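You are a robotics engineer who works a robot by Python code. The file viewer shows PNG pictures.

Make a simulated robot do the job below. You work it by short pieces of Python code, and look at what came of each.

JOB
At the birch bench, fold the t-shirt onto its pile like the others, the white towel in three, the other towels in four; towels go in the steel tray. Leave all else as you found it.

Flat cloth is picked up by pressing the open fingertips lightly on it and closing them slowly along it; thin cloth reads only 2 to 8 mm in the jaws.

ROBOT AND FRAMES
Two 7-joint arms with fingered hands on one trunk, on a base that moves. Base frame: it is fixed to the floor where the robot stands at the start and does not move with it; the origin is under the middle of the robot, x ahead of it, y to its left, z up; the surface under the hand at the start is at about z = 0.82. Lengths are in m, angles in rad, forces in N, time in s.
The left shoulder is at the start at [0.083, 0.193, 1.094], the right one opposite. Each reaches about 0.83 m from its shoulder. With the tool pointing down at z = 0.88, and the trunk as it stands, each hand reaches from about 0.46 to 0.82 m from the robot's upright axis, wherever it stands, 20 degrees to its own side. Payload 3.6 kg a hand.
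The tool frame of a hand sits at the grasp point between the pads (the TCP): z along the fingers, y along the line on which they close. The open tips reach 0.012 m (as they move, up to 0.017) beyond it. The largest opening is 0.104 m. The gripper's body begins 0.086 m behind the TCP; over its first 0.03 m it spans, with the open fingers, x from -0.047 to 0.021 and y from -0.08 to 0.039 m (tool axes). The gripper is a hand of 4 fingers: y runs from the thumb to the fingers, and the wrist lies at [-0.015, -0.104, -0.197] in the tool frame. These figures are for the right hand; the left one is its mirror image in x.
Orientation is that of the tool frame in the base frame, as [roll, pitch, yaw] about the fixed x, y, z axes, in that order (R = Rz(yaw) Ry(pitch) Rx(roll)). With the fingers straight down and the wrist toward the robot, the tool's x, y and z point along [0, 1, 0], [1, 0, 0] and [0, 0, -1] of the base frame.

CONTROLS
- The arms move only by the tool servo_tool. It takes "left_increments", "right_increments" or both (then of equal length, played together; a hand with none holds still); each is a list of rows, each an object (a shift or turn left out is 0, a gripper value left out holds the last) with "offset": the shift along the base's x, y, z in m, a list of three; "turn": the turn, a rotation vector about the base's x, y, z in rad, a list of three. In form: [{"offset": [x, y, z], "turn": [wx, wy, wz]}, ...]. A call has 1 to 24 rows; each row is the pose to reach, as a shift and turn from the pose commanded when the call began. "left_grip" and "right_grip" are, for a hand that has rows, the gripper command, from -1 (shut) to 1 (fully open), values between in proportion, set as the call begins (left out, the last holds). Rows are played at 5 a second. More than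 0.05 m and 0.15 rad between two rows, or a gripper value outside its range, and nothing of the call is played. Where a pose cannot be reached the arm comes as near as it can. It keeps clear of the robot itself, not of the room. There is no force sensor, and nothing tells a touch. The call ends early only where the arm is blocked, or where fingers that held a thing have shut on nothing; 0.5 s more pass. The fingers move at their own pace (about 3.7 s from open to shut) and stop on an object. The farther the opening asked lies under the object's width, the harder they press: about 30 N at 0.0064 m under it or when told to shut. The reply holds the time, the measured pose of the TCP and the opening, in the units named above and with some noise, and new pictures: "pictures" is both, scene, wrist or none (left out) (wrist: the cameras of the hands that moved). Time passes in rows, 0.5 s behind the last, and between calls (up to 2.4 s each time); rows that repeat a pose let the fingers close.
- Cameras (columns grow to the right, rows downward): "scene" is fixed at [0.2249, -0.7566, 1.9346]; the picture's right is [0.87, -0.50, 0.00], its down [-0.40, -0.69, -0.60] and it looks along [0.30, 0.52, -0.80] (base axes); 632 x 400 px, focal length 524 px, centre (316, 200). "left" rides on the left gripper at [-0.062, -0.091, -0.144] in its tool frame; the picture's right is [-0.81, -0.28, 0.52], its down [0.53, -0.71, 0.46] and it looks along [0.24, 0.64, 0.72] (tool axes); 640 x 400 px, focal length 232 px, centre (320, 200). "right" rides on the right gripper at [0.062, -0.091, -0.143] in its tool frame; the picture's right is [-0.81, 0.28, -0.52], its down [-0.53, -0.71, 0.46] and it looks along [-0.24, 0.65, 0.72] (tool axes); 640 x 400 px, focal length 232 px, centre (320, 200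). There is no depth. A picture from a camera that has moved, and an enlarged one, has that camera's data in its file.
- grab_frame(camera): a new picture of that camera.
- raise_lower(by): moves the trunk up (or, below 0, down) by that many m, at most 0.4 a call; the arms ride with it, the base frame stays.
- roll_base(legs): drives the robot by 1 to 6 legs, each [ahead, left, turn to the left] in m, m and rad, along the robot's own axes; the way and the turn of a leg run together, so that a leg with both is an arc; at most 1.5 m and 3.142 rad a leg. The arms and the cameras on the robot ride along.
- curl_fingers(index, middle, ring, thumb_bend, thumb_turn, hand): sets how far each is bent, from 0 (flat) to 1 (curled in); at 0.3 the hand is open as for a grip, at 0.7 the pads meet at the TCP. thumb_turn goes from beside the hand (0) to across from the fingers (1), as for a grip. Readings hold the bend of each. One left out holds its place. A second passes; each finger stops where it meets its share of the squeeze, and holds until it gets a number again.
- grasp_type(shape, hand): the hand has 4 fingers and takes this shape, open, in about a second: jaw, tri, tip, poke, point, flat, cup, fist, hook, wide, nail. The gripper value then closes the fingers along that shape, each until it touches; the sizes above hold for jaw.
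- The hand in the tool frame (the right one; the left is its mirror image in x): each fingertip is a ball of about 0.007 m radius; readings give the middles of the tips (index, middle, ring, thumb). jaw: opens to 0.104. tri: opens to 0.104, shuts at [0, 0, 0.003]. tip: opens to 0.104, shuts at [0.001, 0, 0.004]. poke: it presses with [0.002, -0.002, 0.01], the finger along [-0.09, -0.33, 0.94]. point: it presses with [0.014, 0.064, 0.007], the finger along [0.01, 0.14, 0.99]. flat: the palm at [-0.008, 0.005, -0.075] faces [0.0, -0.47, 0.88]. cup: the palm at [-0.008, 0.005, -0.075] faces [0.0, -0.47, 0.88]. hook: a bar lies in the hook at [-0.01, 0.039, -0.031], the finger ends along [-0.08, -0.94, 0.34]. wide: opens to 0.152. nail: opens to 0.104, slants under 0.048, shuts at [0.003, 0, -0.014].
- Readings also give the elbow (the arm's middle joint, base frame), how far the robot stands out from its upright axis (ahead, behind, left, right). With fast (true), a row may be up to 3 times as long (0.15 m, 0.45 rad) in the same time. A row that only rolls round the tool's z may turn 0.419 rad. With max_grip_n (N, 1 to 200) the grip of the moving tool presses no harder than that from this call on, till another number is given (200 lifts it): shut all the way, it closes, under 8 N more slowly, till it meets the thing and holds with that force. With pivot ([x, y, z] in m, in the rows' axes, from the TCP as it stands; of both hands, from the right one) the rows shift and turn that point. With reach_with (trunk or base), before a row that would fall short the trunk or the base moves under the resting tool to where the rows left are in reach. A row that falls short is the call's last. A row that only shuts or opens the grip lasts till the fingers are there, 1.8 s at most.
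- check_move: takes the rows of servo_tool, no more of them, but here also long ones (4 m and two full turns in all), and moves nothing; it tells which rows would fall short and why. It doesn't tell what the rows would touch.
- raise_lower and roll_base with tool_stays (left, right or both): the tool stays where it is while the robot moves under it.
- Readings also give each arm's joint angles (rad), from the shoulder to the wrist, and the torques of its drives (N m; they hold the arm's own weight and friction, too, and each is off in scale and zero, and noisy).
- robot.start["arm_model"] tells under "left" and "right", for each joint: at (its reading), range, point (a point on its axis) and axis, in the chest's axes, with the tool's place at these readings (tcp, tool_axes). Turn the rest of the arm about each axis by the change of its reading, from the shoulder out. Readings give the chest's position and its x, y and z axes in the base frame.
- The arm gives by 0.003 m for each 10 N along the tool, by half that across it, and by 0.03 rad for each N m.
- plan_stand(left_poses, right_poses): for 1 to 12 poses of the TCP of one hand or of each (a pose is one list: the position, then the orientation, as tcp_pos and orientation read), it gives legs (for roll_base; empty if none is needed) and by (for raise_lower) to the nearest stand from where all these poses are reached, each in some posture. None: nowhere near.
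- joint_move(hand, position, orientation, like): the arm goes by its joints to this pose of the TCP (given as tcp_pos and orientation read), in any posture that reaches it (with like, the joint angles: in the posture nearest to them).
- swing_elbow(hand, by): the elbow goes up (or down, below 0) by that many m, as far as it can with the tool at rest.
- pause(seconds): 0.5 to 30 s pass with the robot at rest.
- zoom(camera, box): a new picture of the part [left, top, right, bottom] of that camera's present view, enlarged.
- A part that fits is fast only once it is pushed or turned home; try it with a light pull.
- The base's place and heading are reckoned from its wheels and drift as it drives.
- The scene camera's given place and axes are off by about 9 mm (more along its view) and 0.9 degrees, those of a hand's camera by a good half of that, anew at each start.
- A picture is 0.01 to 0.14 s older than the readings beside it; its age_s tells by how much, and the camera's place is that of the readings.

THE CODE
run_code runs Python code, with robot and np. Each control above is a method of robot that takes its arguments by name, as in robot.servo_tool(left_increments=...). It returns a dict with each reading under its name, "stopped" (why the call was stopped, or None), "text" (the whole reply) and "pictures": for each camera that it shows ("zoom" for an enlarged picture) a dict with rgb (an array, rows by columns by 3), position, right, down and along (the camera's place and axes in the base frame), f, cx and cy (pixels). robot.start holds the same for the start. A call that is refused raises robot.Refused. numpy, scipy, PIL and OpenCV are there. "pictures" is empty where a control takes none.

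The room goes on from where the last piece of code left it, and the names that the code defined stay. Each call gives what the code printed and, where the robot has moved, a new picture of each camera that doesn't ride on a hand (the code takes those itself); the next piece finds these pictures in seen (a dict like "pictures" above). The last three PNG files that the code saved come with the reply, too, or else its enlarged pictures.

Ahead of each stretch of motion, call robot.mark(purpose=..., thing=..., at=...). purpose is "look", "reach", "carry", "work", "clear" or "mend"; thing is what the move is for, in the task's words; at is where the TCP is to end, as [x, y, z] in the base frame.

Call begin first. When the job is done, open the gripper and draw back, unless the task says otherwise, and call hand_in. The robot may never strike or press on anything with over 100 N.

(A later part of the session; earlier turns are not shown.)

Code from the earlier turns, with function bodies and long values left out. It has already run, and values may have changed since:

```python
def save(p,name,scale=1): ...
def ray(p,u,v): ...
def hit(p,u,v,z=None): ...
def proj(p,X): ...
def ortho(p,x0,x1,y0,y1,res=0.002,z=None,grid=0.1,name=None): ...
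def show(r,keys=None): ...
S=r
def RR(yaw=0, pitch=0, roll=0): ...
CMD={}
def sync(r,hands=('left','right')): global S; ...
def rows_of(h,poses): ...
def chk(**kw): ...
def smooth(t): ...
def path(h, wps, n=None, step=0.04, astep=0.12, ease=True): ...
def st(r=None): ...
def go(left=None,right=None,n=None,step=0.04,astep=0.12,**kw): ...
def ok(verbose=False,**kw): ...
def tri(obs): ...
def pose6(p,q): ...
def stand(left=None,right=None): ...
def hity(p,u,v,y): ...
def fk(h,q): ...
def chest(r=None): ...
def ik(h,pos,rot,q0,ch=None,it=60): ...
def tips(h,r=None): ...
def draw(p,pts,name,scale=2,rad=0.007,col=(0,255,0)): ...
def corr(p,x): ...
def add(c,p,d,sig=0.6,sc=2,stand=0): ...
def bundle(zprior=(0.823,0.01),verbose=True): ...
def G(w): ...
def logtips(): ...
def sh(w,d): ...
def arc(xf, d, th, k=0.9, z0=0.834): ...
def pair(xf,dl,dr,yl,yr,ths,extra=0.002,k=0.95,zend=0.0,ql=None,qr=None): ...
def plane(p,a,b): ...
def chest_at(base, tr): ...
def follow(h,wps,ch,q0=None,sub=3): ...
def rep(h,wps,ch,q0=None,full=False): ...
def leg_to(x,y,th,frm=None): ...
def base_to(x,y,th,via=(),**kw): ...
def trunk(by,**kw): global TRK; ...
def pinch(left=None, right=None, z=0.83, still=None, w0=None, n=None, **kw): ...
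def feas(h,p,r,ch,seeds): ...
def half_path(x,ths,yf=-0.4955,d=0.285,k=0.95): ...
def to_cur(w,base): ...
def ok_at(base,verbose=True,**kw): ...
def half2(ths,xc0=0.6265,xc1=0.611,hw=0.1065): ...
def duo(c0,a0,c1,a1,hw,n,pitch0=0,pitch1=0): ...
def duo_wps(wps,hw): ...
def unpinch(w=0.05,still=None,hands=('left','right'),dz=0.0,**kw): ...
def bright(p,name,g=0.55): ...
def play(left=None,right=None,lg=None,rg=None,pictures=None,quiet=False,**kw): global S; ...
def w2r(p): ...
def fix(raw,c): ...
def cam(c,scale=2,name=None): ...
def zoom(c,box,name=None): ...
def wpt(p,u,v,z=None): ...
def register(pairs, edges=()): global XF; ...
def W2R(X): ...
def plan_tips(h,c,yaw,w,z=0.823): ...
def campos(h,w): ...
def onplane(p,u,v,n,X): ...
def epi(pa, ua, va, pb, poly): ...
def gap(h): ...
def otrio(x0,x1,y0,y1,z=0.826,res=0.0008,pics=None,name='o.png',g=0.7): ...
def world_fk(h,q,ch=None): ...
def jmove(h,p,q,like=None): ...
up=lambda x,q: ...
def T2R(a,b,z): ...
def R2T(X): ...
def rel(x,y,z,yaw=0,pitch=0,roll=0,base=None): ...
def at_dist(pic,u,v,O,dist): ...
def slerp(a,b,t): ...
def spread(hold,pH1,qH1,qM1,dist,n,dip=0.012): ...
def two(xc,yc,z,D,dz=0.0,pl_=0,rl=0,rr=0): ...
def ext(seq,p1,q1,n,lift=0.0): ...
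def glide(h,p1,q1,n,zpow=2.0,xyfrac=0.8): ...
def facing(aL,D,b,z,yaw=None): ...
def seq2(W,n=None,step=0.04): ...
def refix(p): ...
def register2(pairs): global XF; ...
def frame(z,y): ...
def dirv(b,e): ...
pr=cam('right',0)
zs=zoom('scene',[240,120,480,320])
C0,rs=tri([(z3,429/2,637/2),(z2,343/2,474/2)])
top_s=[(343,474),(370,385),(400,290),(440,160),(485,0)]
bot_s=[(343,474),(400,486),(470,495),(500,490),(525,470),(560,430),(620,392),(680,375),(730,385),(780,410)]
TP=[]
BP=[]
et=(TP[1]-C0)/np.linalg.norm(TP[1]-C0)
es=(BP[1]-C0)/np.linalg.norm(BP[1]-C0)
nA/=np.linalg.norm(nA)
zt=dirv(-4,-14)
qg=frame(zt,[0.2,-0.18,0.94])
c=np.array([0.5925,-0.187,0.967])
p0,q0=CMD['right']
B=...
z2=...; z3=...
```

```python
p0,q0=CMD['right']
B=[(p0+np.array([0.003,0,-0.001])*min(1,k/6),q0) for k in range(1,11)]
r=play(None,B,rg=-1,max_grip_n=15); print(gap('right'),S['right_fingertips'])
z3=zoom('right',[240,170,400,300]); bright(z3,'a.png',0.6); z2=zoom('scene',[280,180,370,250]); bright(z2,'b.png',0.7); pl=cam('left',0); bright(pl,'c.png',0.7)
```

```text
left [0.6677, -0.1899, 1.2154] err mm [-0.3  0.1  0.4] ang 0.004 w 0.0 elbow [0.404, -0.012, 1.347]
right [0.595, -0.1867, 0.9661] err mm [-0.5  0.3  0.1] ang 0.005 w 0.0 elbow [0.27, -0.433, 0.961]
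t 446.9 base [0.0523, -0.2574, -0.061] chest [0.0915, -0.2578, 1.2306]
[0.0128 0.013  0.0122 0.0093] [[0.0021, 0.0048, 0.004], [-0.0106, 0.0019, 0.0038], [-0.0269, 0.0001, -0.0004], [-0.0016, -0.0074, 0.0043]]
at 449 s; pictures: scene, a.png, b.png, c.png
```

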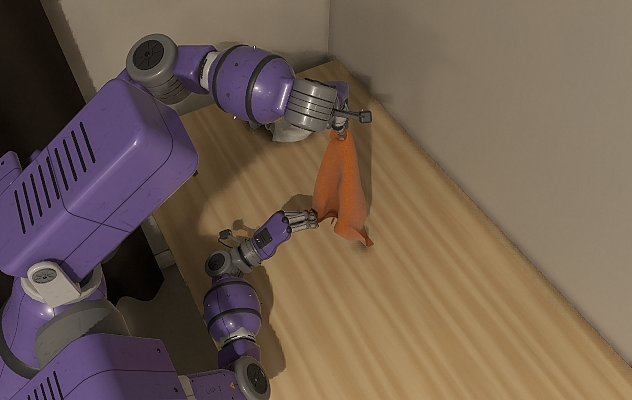

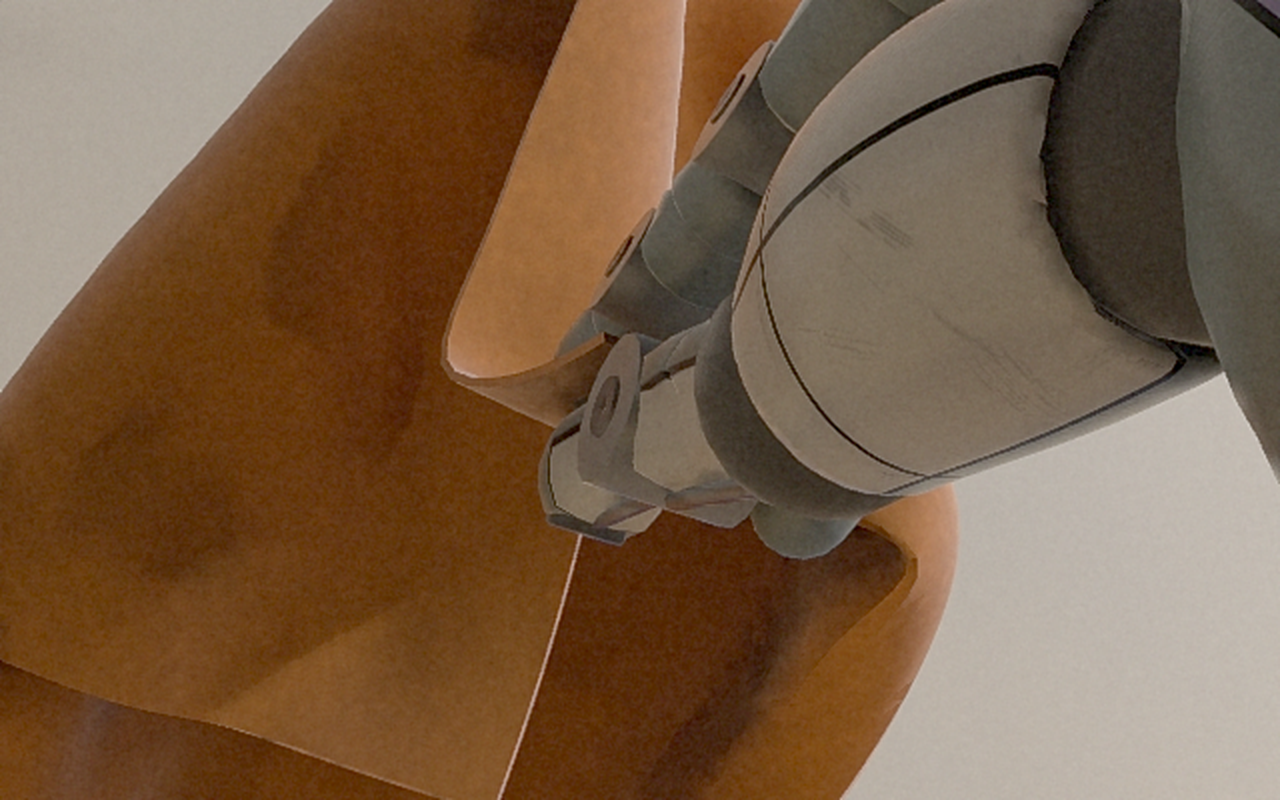

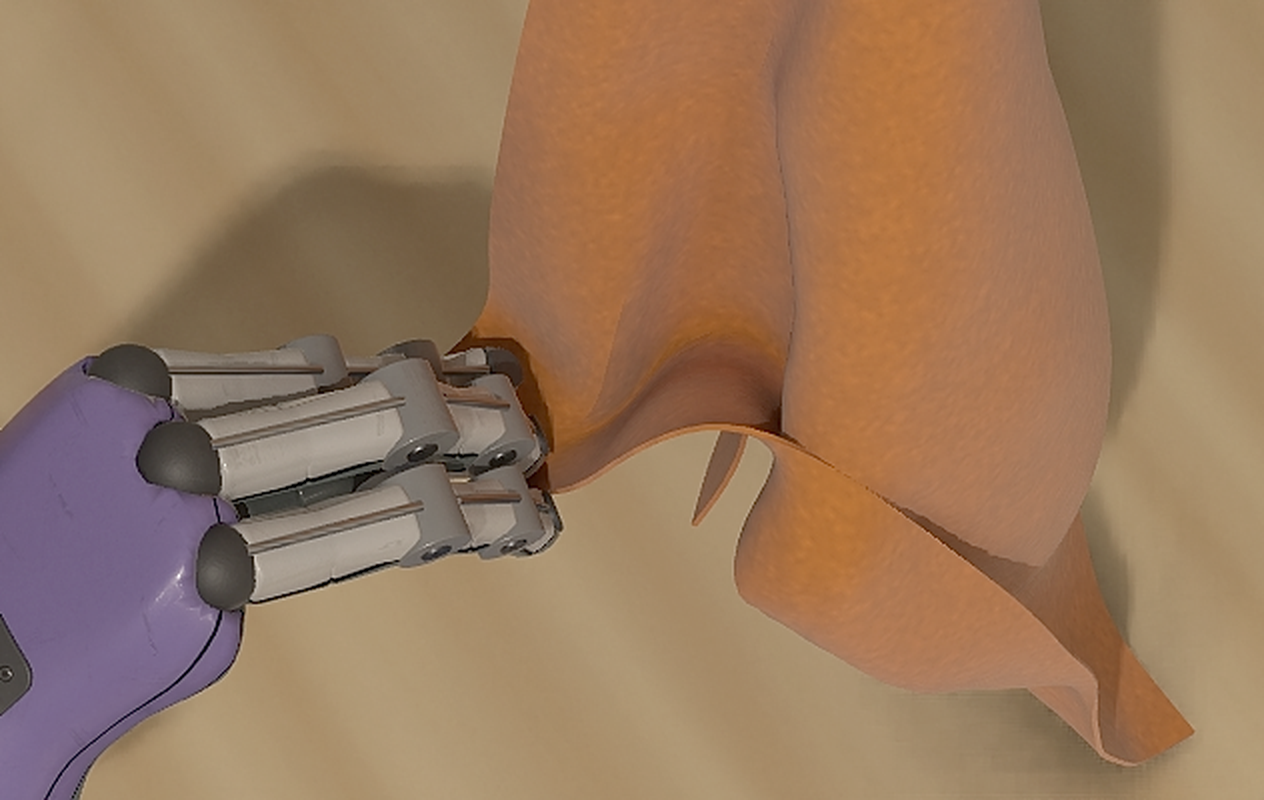

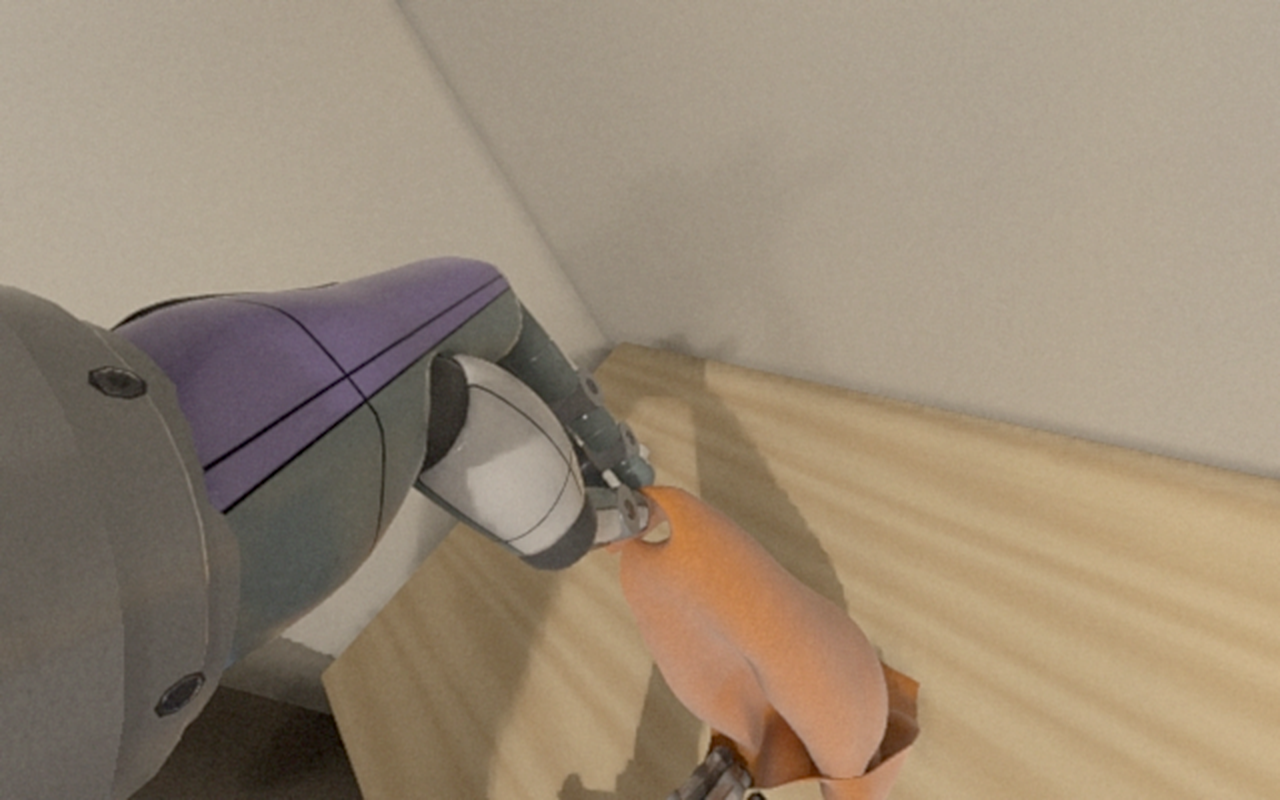

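```python
HD=np.degrees(S['robot x, y, heading'][2]);print(HD)
o=spread('left',(0.60,-0.14,1.19),RR(HD,0,-10),RR(HD-5,10,15),0.262,18,dip=0.012)
A,B=o['left'],o['right']
print(rep('left',A[1::3],chest(),full=True)); print(rep('right',B,chest(),full=True)); print(ok(True,left=A,right=B))
```

```text
-3.4950425502980216
    [ 0.66 -0.18  1.21] 0.000 [ 2.4   0.4  -1.65  1.52  1.14 -1.79  1.86] [0.4  0.01 1.34]
    [ 0.65 -0.18  1.21] 0.000 [ 2.4   0.51 -1.63  1.64  1.16 -1.71  1.75] [0.39 0.04 1.34]
    [ 0.64 -0.17  1.2 ] 0.000 [ 2.39  0.61 -1.6   1.73  1.19 -1.62  1.62] [0.38 0.07 1.33]
    [ 0.63 -0.16  1.2 ] 0.000 [ 2.37  0.7  -1.57  1.79  1.23 -1.53  1.48] [0.37 0.1  1.32]
    [ 0.62 -0.15  1.2 ] 0.000 [ 2.35  0.79 -1.54  1.83  1.3  -1.44  1.31] [0.36 0.12 1.31]
    [ 0.6  -0.14  1.19] 0.000 [ 2.33  0.86 -1.51  1.84  1.39 -1.37  1.12] [0.34 0.14 1.3 ]
ok ok ok ok ok ok
    [ 0.59 -0.21  0.97] 0.000 [ 0.94  0.08 -1.35  1.49 -1.36 -1.43  1.82] [ 0.27 -0.46  0.96]
    [ 0.59 -0.23  0.97] 0.000 [ 0.93  0.16 -1.32  1.63 -1.29 -1.4   1.76] [ 0.26 -0.48  0.96]
    [ 0.58 -0.24  0.98] 0.000 [ 0.92  0.23 -1.29  1.75 -1.2  -1.38  1.69] [ 0.26 -0.5   0.96]
    [ 0.58 -0.26  0.98] 0.000 [ 0.92  0.29 -1.26  1.87 -1.1  -1.36  1.62] [ 0.25 -0.52  0.96]
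    [ 0.58 -0.28  0.99] 0.000 [ 0.92  0.35 -1.22  1.97 -0.99 -1.36  1.55] [ 0.25 -0.54  0.96]
    [ 0.58 -0.3   1.  ] 0.000 [ 0.93  0.4  -1.17  2.06 -0.87 -1.36  1.49] [ 0.25 -0.56  0.97]
    [ 0.58 -0.31  1.01] 0.000 [ 0.94  0.45 -1.12  2.14 -0.73 -1.37  1.43] [ 0.25 -0.57  0.98]
    [ 0.57 -0.32  1.02] 0.000 [ 0.97  0.5  -1.07  2.21 -0.59 -1.4   1.37] [ 0.26 -0.59  0.99]
    [ 0.57 -0.34  1.03] 0.000 [ 1.    0.54 -1.01  2.27 -0.44 -1.43  1.32] [ 0.26 -0.6   1.  ]
    [ 0.57 -0.35  1.05] 0.000 [ 1.04  0.57 -0.94  2.31 -0.28 -1.46  1.27] [ 0.27 -0.61  1.01]
    [ 0.57 -0.36  1.06] 0.000 [ 1.09  0.6  -0.88  2.33 -0.12 -1.5   1.23] [ 0.27 -0.62  1.03]
    [ 0.57 -0.37  1.08] 0.000 [ 1.14  0.61 -0.81  2.34  0.05 -1.54  1.19] [ 0.28 -0.63  1.04]
    [ 0.58 -0.38  1.1 ] 0.000 [ 1.2   0.62 -0.74  2.33  0.2  -1.59  1.16] [ 0.29 -0.63  1.05]
    [ 0.58 -0.39  1.11] 0.000 [ 1.26  0.62 -0.68  2.3   0.35 -1.63  1.12] [ 0.3  -0.63  1.07]
    [ 0.58 -0.39  1.13] 0.000 [ 1.33  0.61 -0.63  2.25  0.49 -1.69  1.09] [ 0.31 -0.63  1.08]
    [ 0.58 -0.4   1.15] 0.000 [ 1.41  0.59 -0.59  2.19  0.6  -1.74  1.05] [ 0.33 -0.63  1.1 ]
    [ 0.58 -0.4   1.17] 0.000 [ 1.48  0.57 -0.56  2.12  0.7  -1.8   1.02] [ 0.34 -0.62  1.12]
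    [ 0.58 -0.4   1.19] 0.000 [ 1.56  0.54 -0.54  2.03  0.78 -1.86  0.99] [ 0.35 -0.61  1.14]
ok ok ok ok ok ok ok ok ok ok ok ok ok ok ok ok ok ok
True
at 451 s; pictures: scene
```

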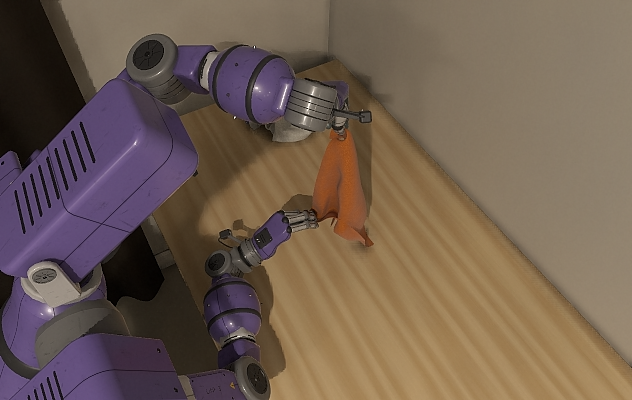

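```python
robot.mark(purpose='work',thing='orange towel',at=[float(x) for x in B[-1][0]])
r=play(A,B); print(gap('left'),gap('right'),S['right_joint angles'])
pl=cam('left',0); bright(pl,'a.png',0.7); pr=cam('right',0); bright(pr,'b.png',0.7); zs=zoom('scene',[220,110,520,350]); bright(zs,'c.png',0.7)
```

```text
left [0.5998, -0.1396, 1.1897] err mm [-0.2  0.4 -0.3] ang 0.004 w 0.0 elbow [0.34, 0.144, 1.298]
right [0.5834, -0.4013, 1.19] err mm [-0.6  0.2  0. ] ang 0.003 w 0.0 elbow [0.349, -0.623, 1.146]
t 455.8 base [0.0523, -0.2574, -0.061] chest [0.0916, -0.2578, 1.2303]
[0.0142 0.0115 0.012  0.0073] [0.0124 0.0145 0.0118 0.0106] [1.597, 0.576, -0.592, 2.028, 0.82, -1.824, 1.03]
at 457 s; pictures: scene, a.png, b.png, c.png
```

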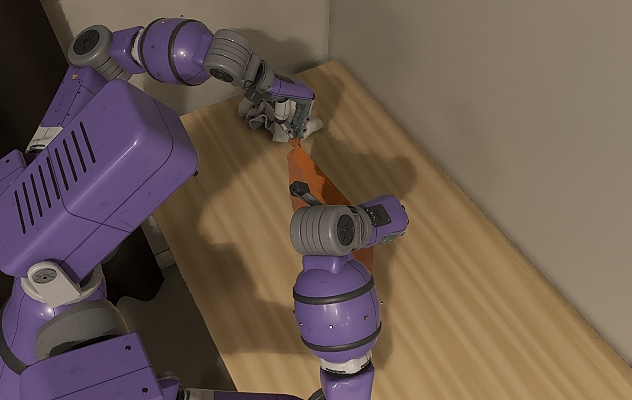

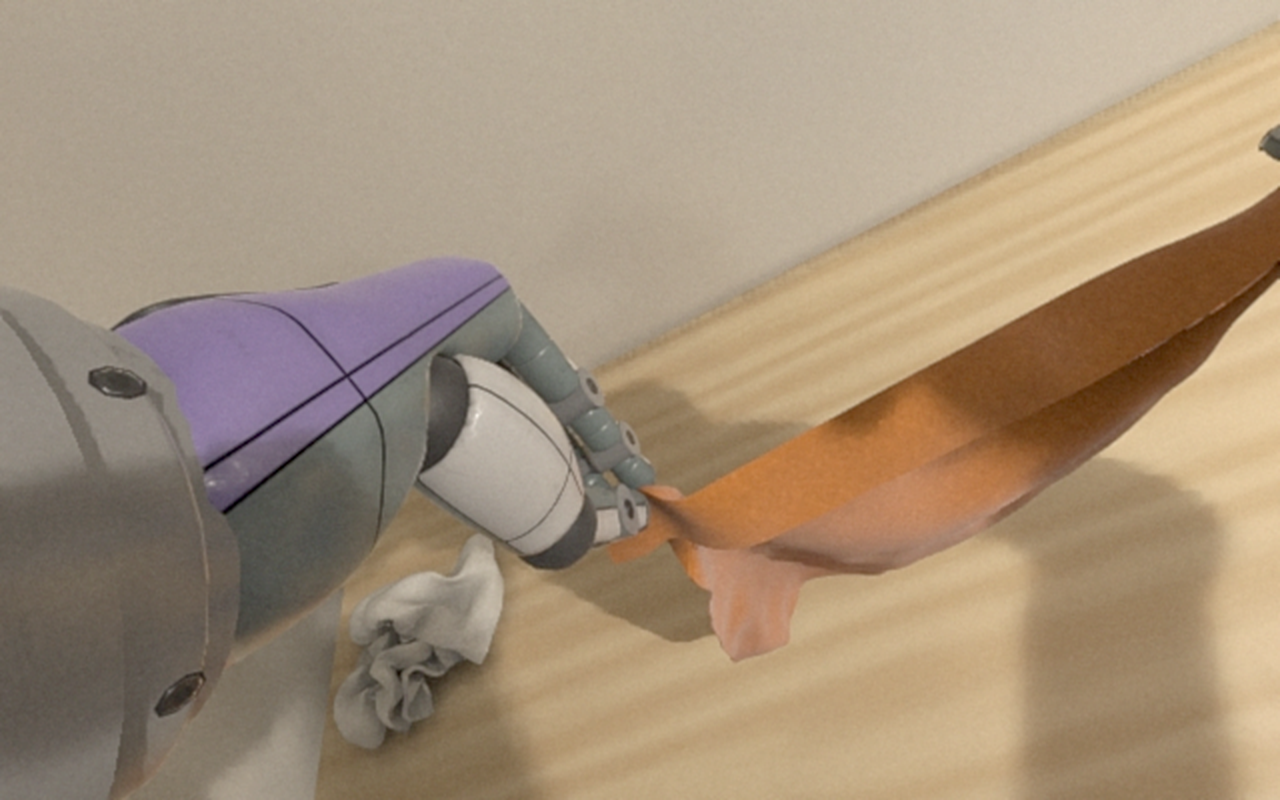

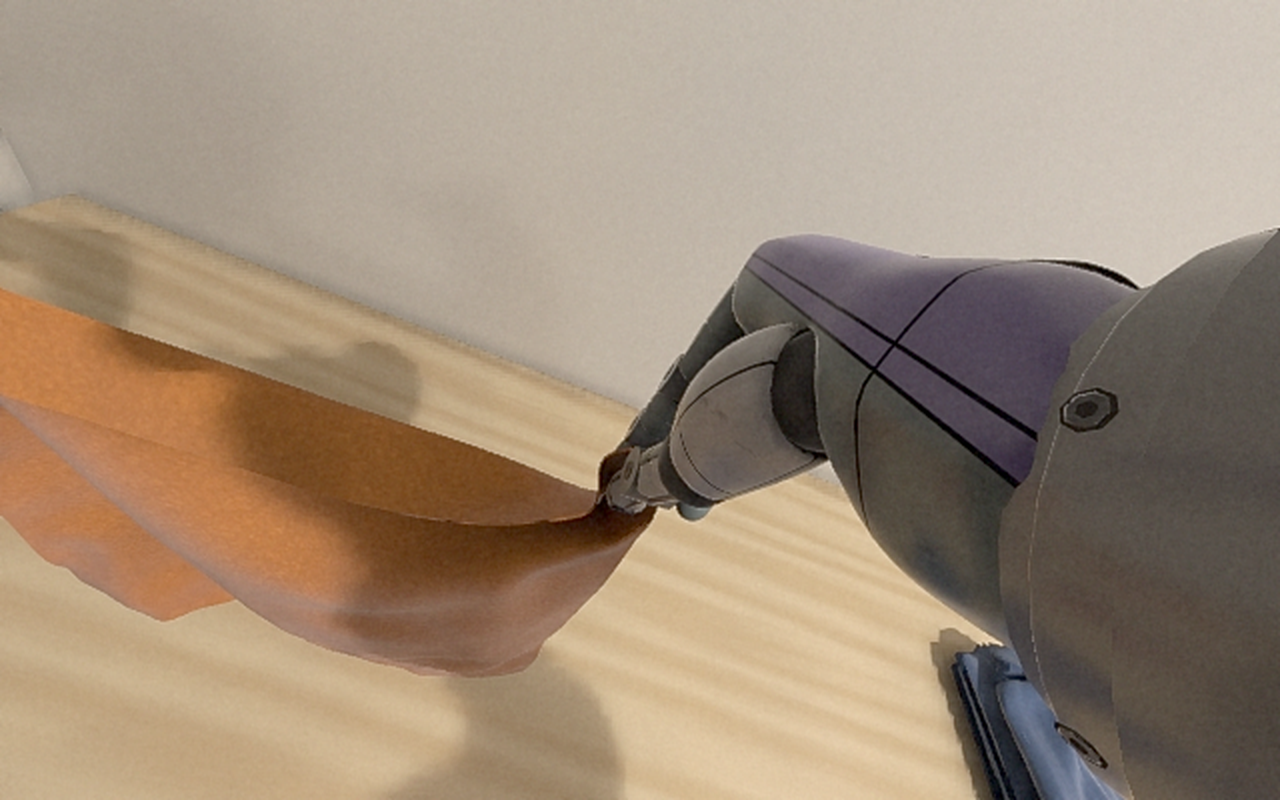

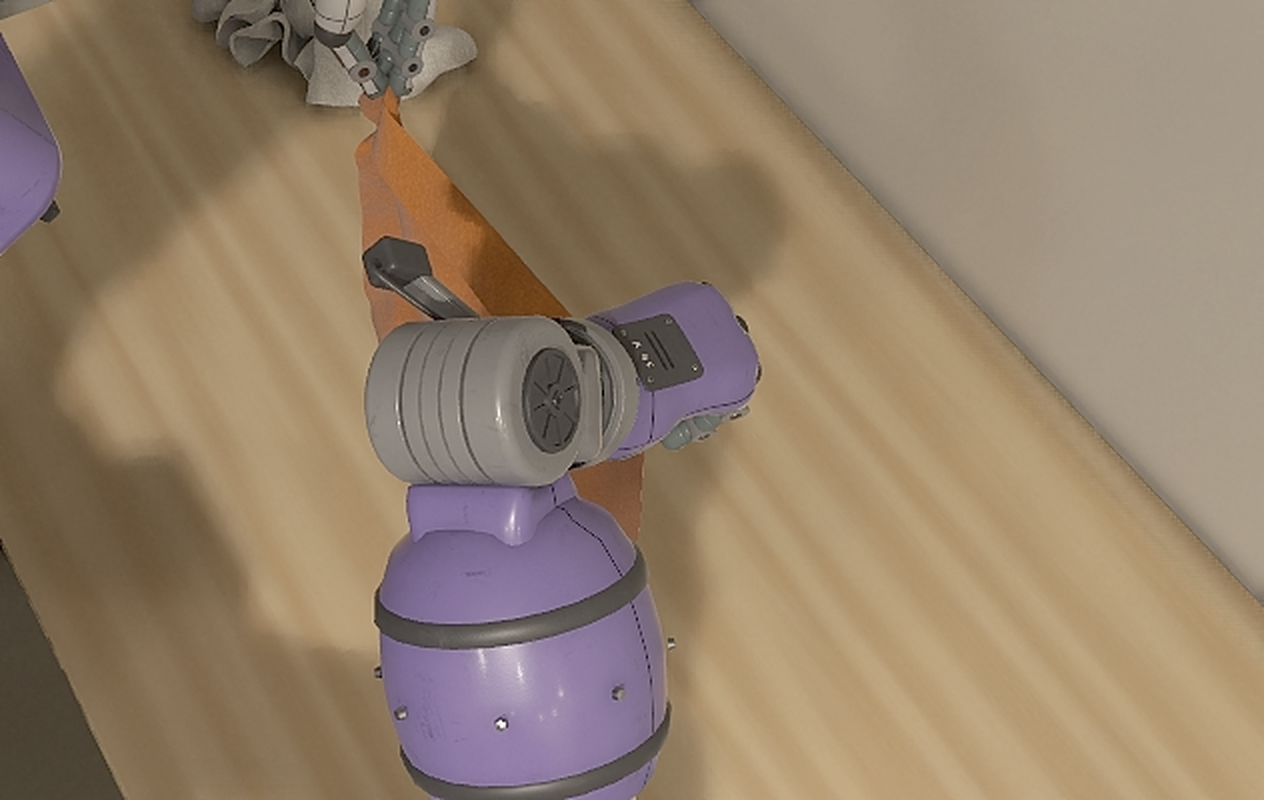

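```python
z1=zoom('left',[280,190,480,340]); bright(z1,'a.png',0.6); z3=zoom('right',[170,170,370,345]); bright(z3,'b.png',0.6); z2=zoom('scene',[265,120,365,215]); bright(z2,'c.png',0.6)
```

```text
at 457 s; pictures: a.png, b.png, c.png
```

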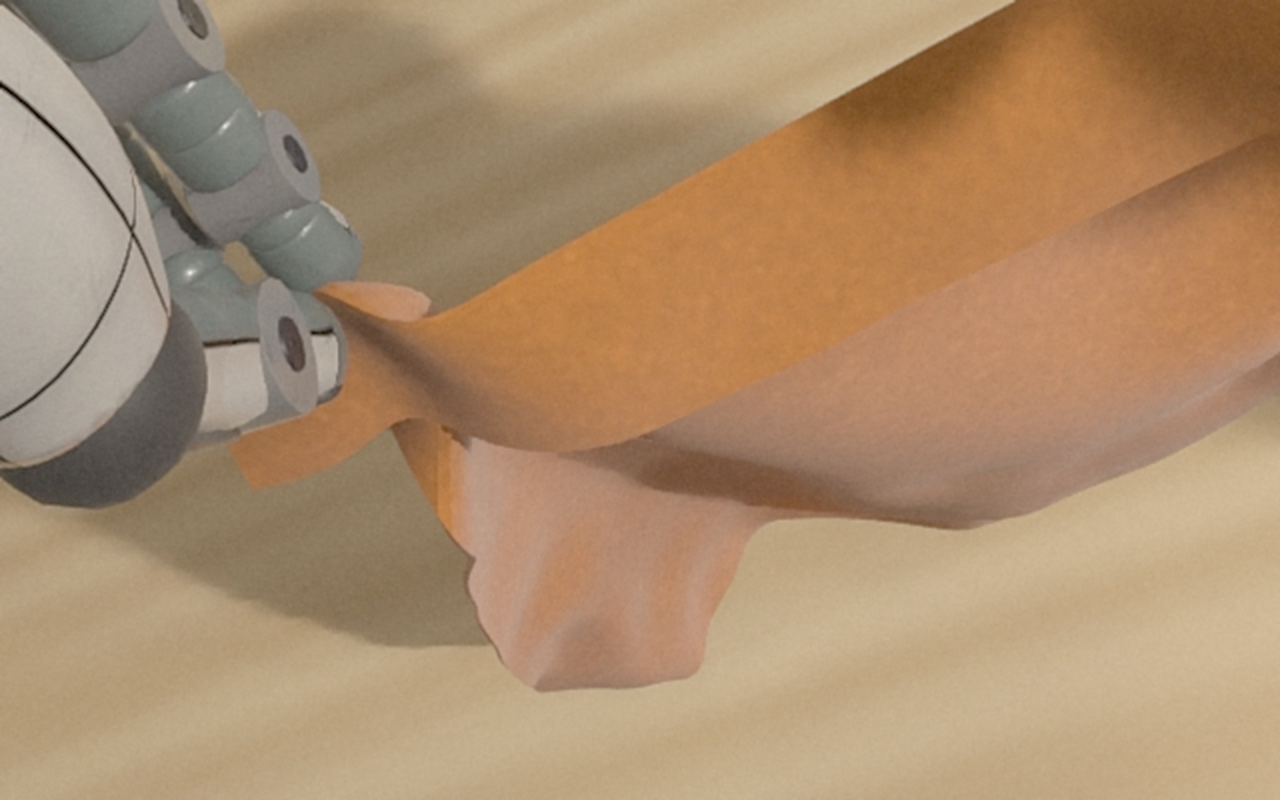

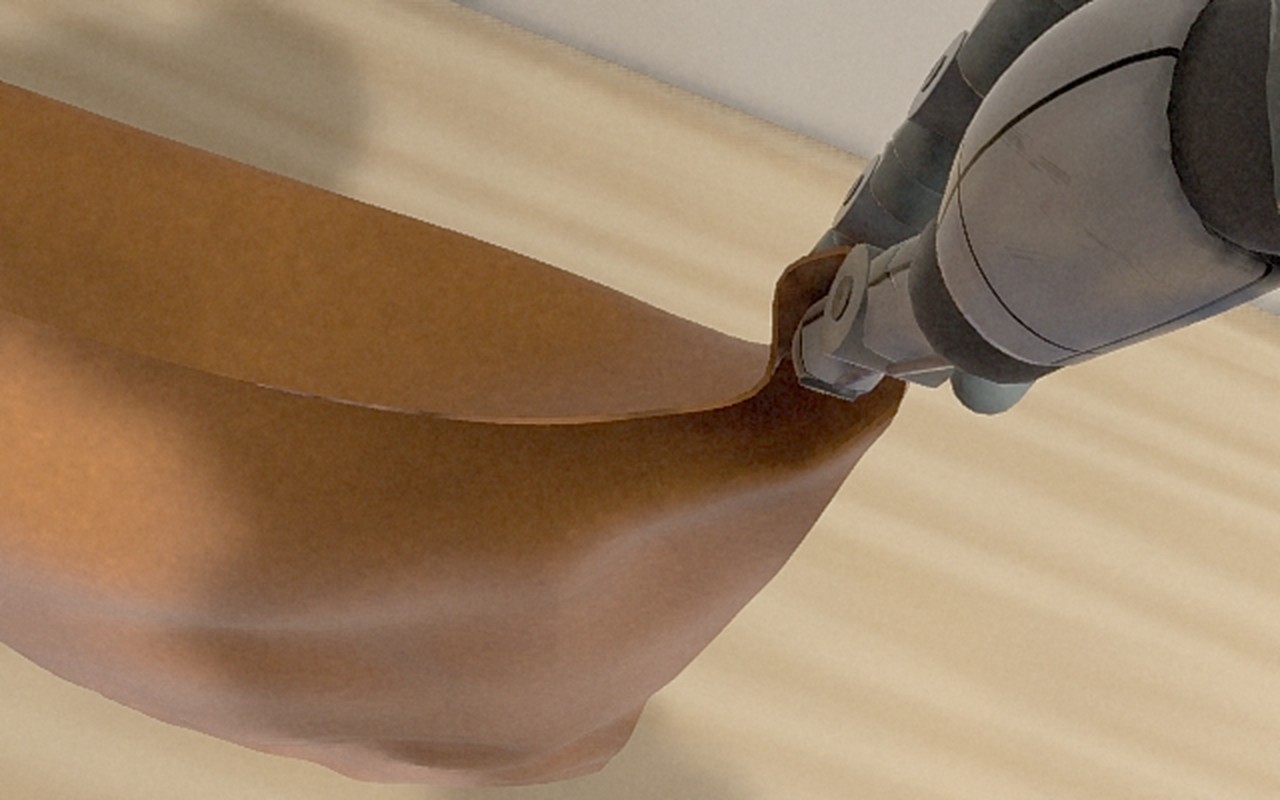

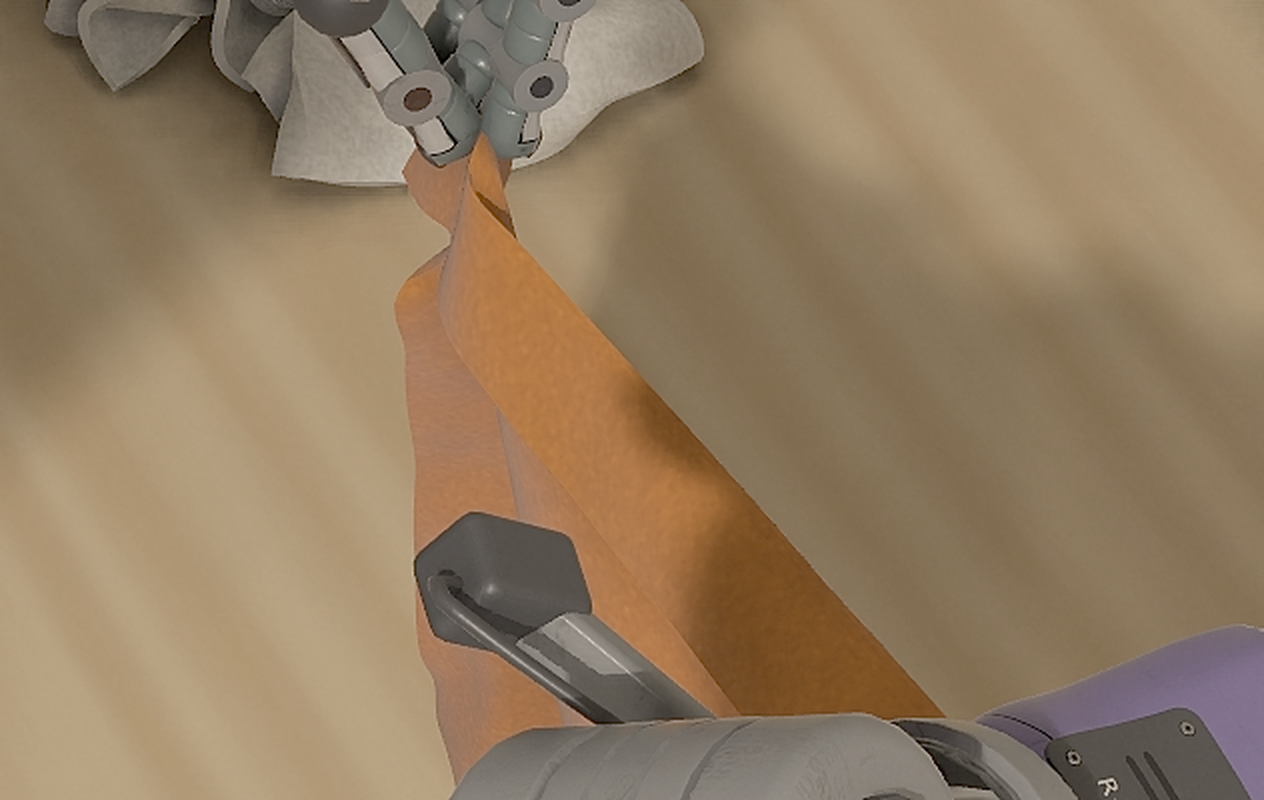

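```python
l,r_=two(0.685,-0.288,1.17,0.278,dz=-0.008,pl_=-5,rl=-8,rr=8)
A=path('left',[l],n=6);B=path('right',[r_],n=6)
if ok(True,left=A,right=B):
    robot.mark(purpose='work',thing='orange towel',at=[float(x) for x in r_[0]])
    r=play(A,B); print(gap('left'),gap('right'),S['right_joint angles'])
    pl=cam('left',0); bright(pl,'a.png',0.7); pr=cam('right',0); bright(pr,'b.png',0.7); zs=zoom('scene',[260,110,520,330]); bright(zs,'c.png',0.7)
```

```text
left [0.6927, -0.1495, 1.1667] err mm [-0.8 -0.2  0.7] ang 0.003 w 0.0 elbow [0.391, 0.075, 1.296]
right [0.6756, -0.4265, 1.1748] err mm [-0.9  0.2  0.8] ang 0.002 w 0.0 elbow [0.386, -0.573, 1.199]
t 459.2 base [0.0523, -0.2574, -0.061] chest [0.0911, -0.2578, 1.2308]
[0.0136 0.0111 0.0113 0.0066] [0.0142 0.0145 0.0134 0.0106] [1.813, 0.401, -0.707, 1.309, 0.876, -1.751, 0.616]
at 461 s; pictures: scene, a.png, b.png, c.png
```

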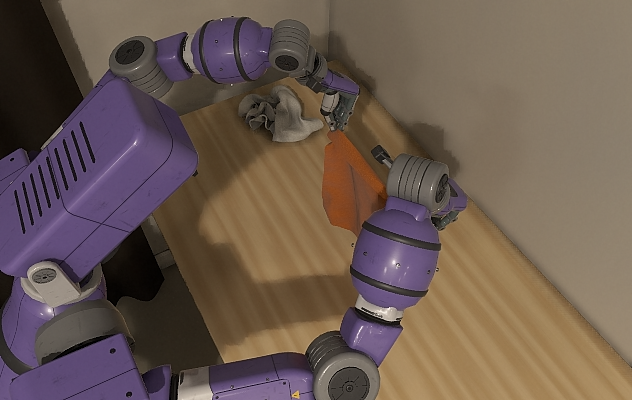

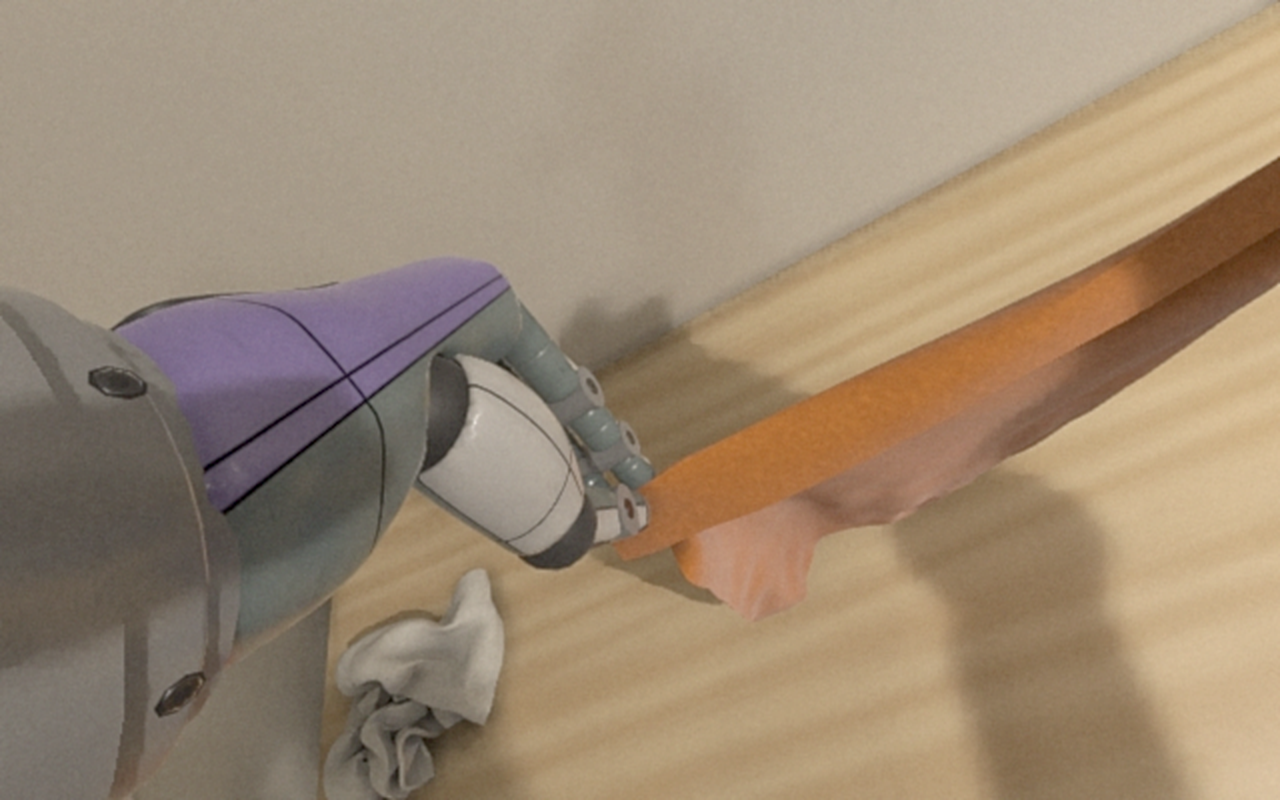

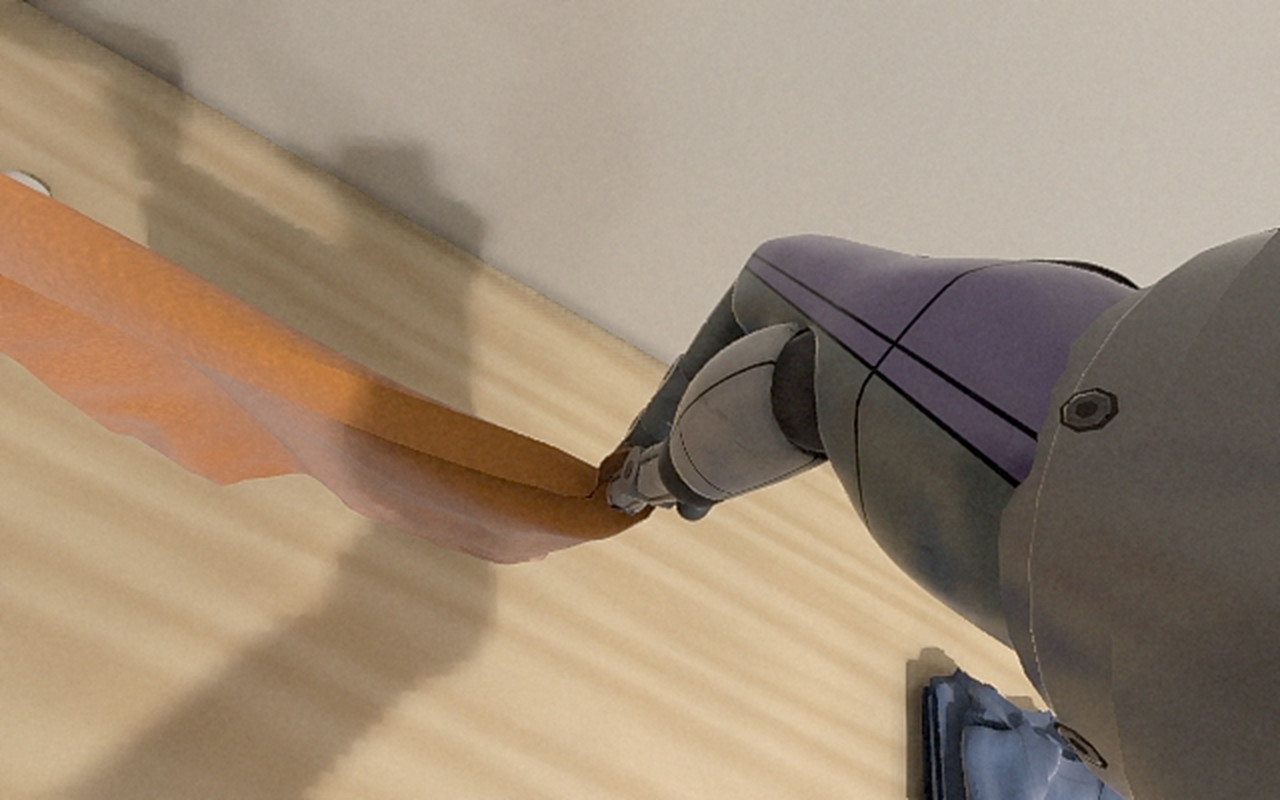

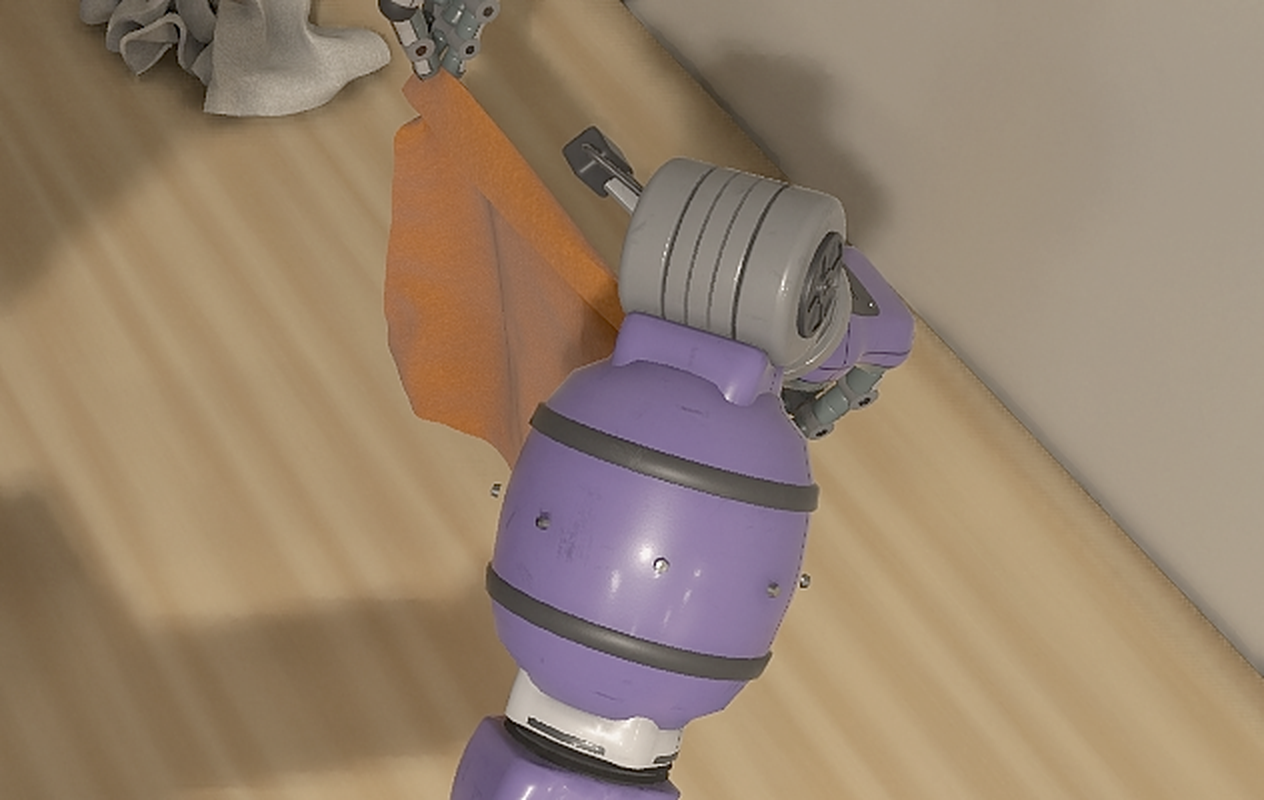

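```python
pts=[(0.675,1.155),(0.655,1.138),(0.63,1.122),(0.603,1.106),(0.577,1.088),(0.552,1.07),(0.528,1.051),(0.505,1.032),(0.484,1.013),(0.466,0.996),(0.455,0.982)]
A=[];B=[]
for k,(x,z) in enumerate(pts):
    t=(k+1)/len(pts); l,r_=two(x,-0.288-(x-0.685)*0.061,z,0.278,dz=-0.008-0.004*t,pl_=-5-5*t,rl=-8,rr=8-4*t);A.append(l);B.append(r_)
if ok(True,left=A,right=B):
    robot.mark(purpose='work',thing='orange towel',at=[float(x) for x in B[-1][0]])
    r=play(A,B); print(gap('left'),gap('right'),S['right_joint angles'])
    pl=cam('left',0); bright(pl,'a.png',0.7); pr=cam('right',0); bright(pr,'b.png',0.7); zs=zoom('scene',[220,180,470,338])
    otrio(0.38,0.75,-0.55,-0.05,0.824,0.0008,pics=[pl,pr,zs])
```

```text
left [0.4625, -0.1356, 0.9766] err mm [-1.  -0.2  0.6] ang 0.003 w 0.0 elbow [0.308, 0.185, 1.22]
right [0.4456, -0.4117, 0.988] err mm [-0.9  0.9  0. ] ang 0.004 w 0.0 elbow [0.265, -0.682, 1.092]
t 466.6 base [0.0523, -0.2574, -0.061] chest [0.0915, -0.2579, 1.2303]
[0.0136 0.0111 0.0113 0.0066] [0.0142 0.0145 0.0134 0.0106] [1.258, 0.853, -0.86, 2.377, 0.894, -1.765, 1.206]
at 467 s; pictures: scene, a.png, b.png, o.png
```

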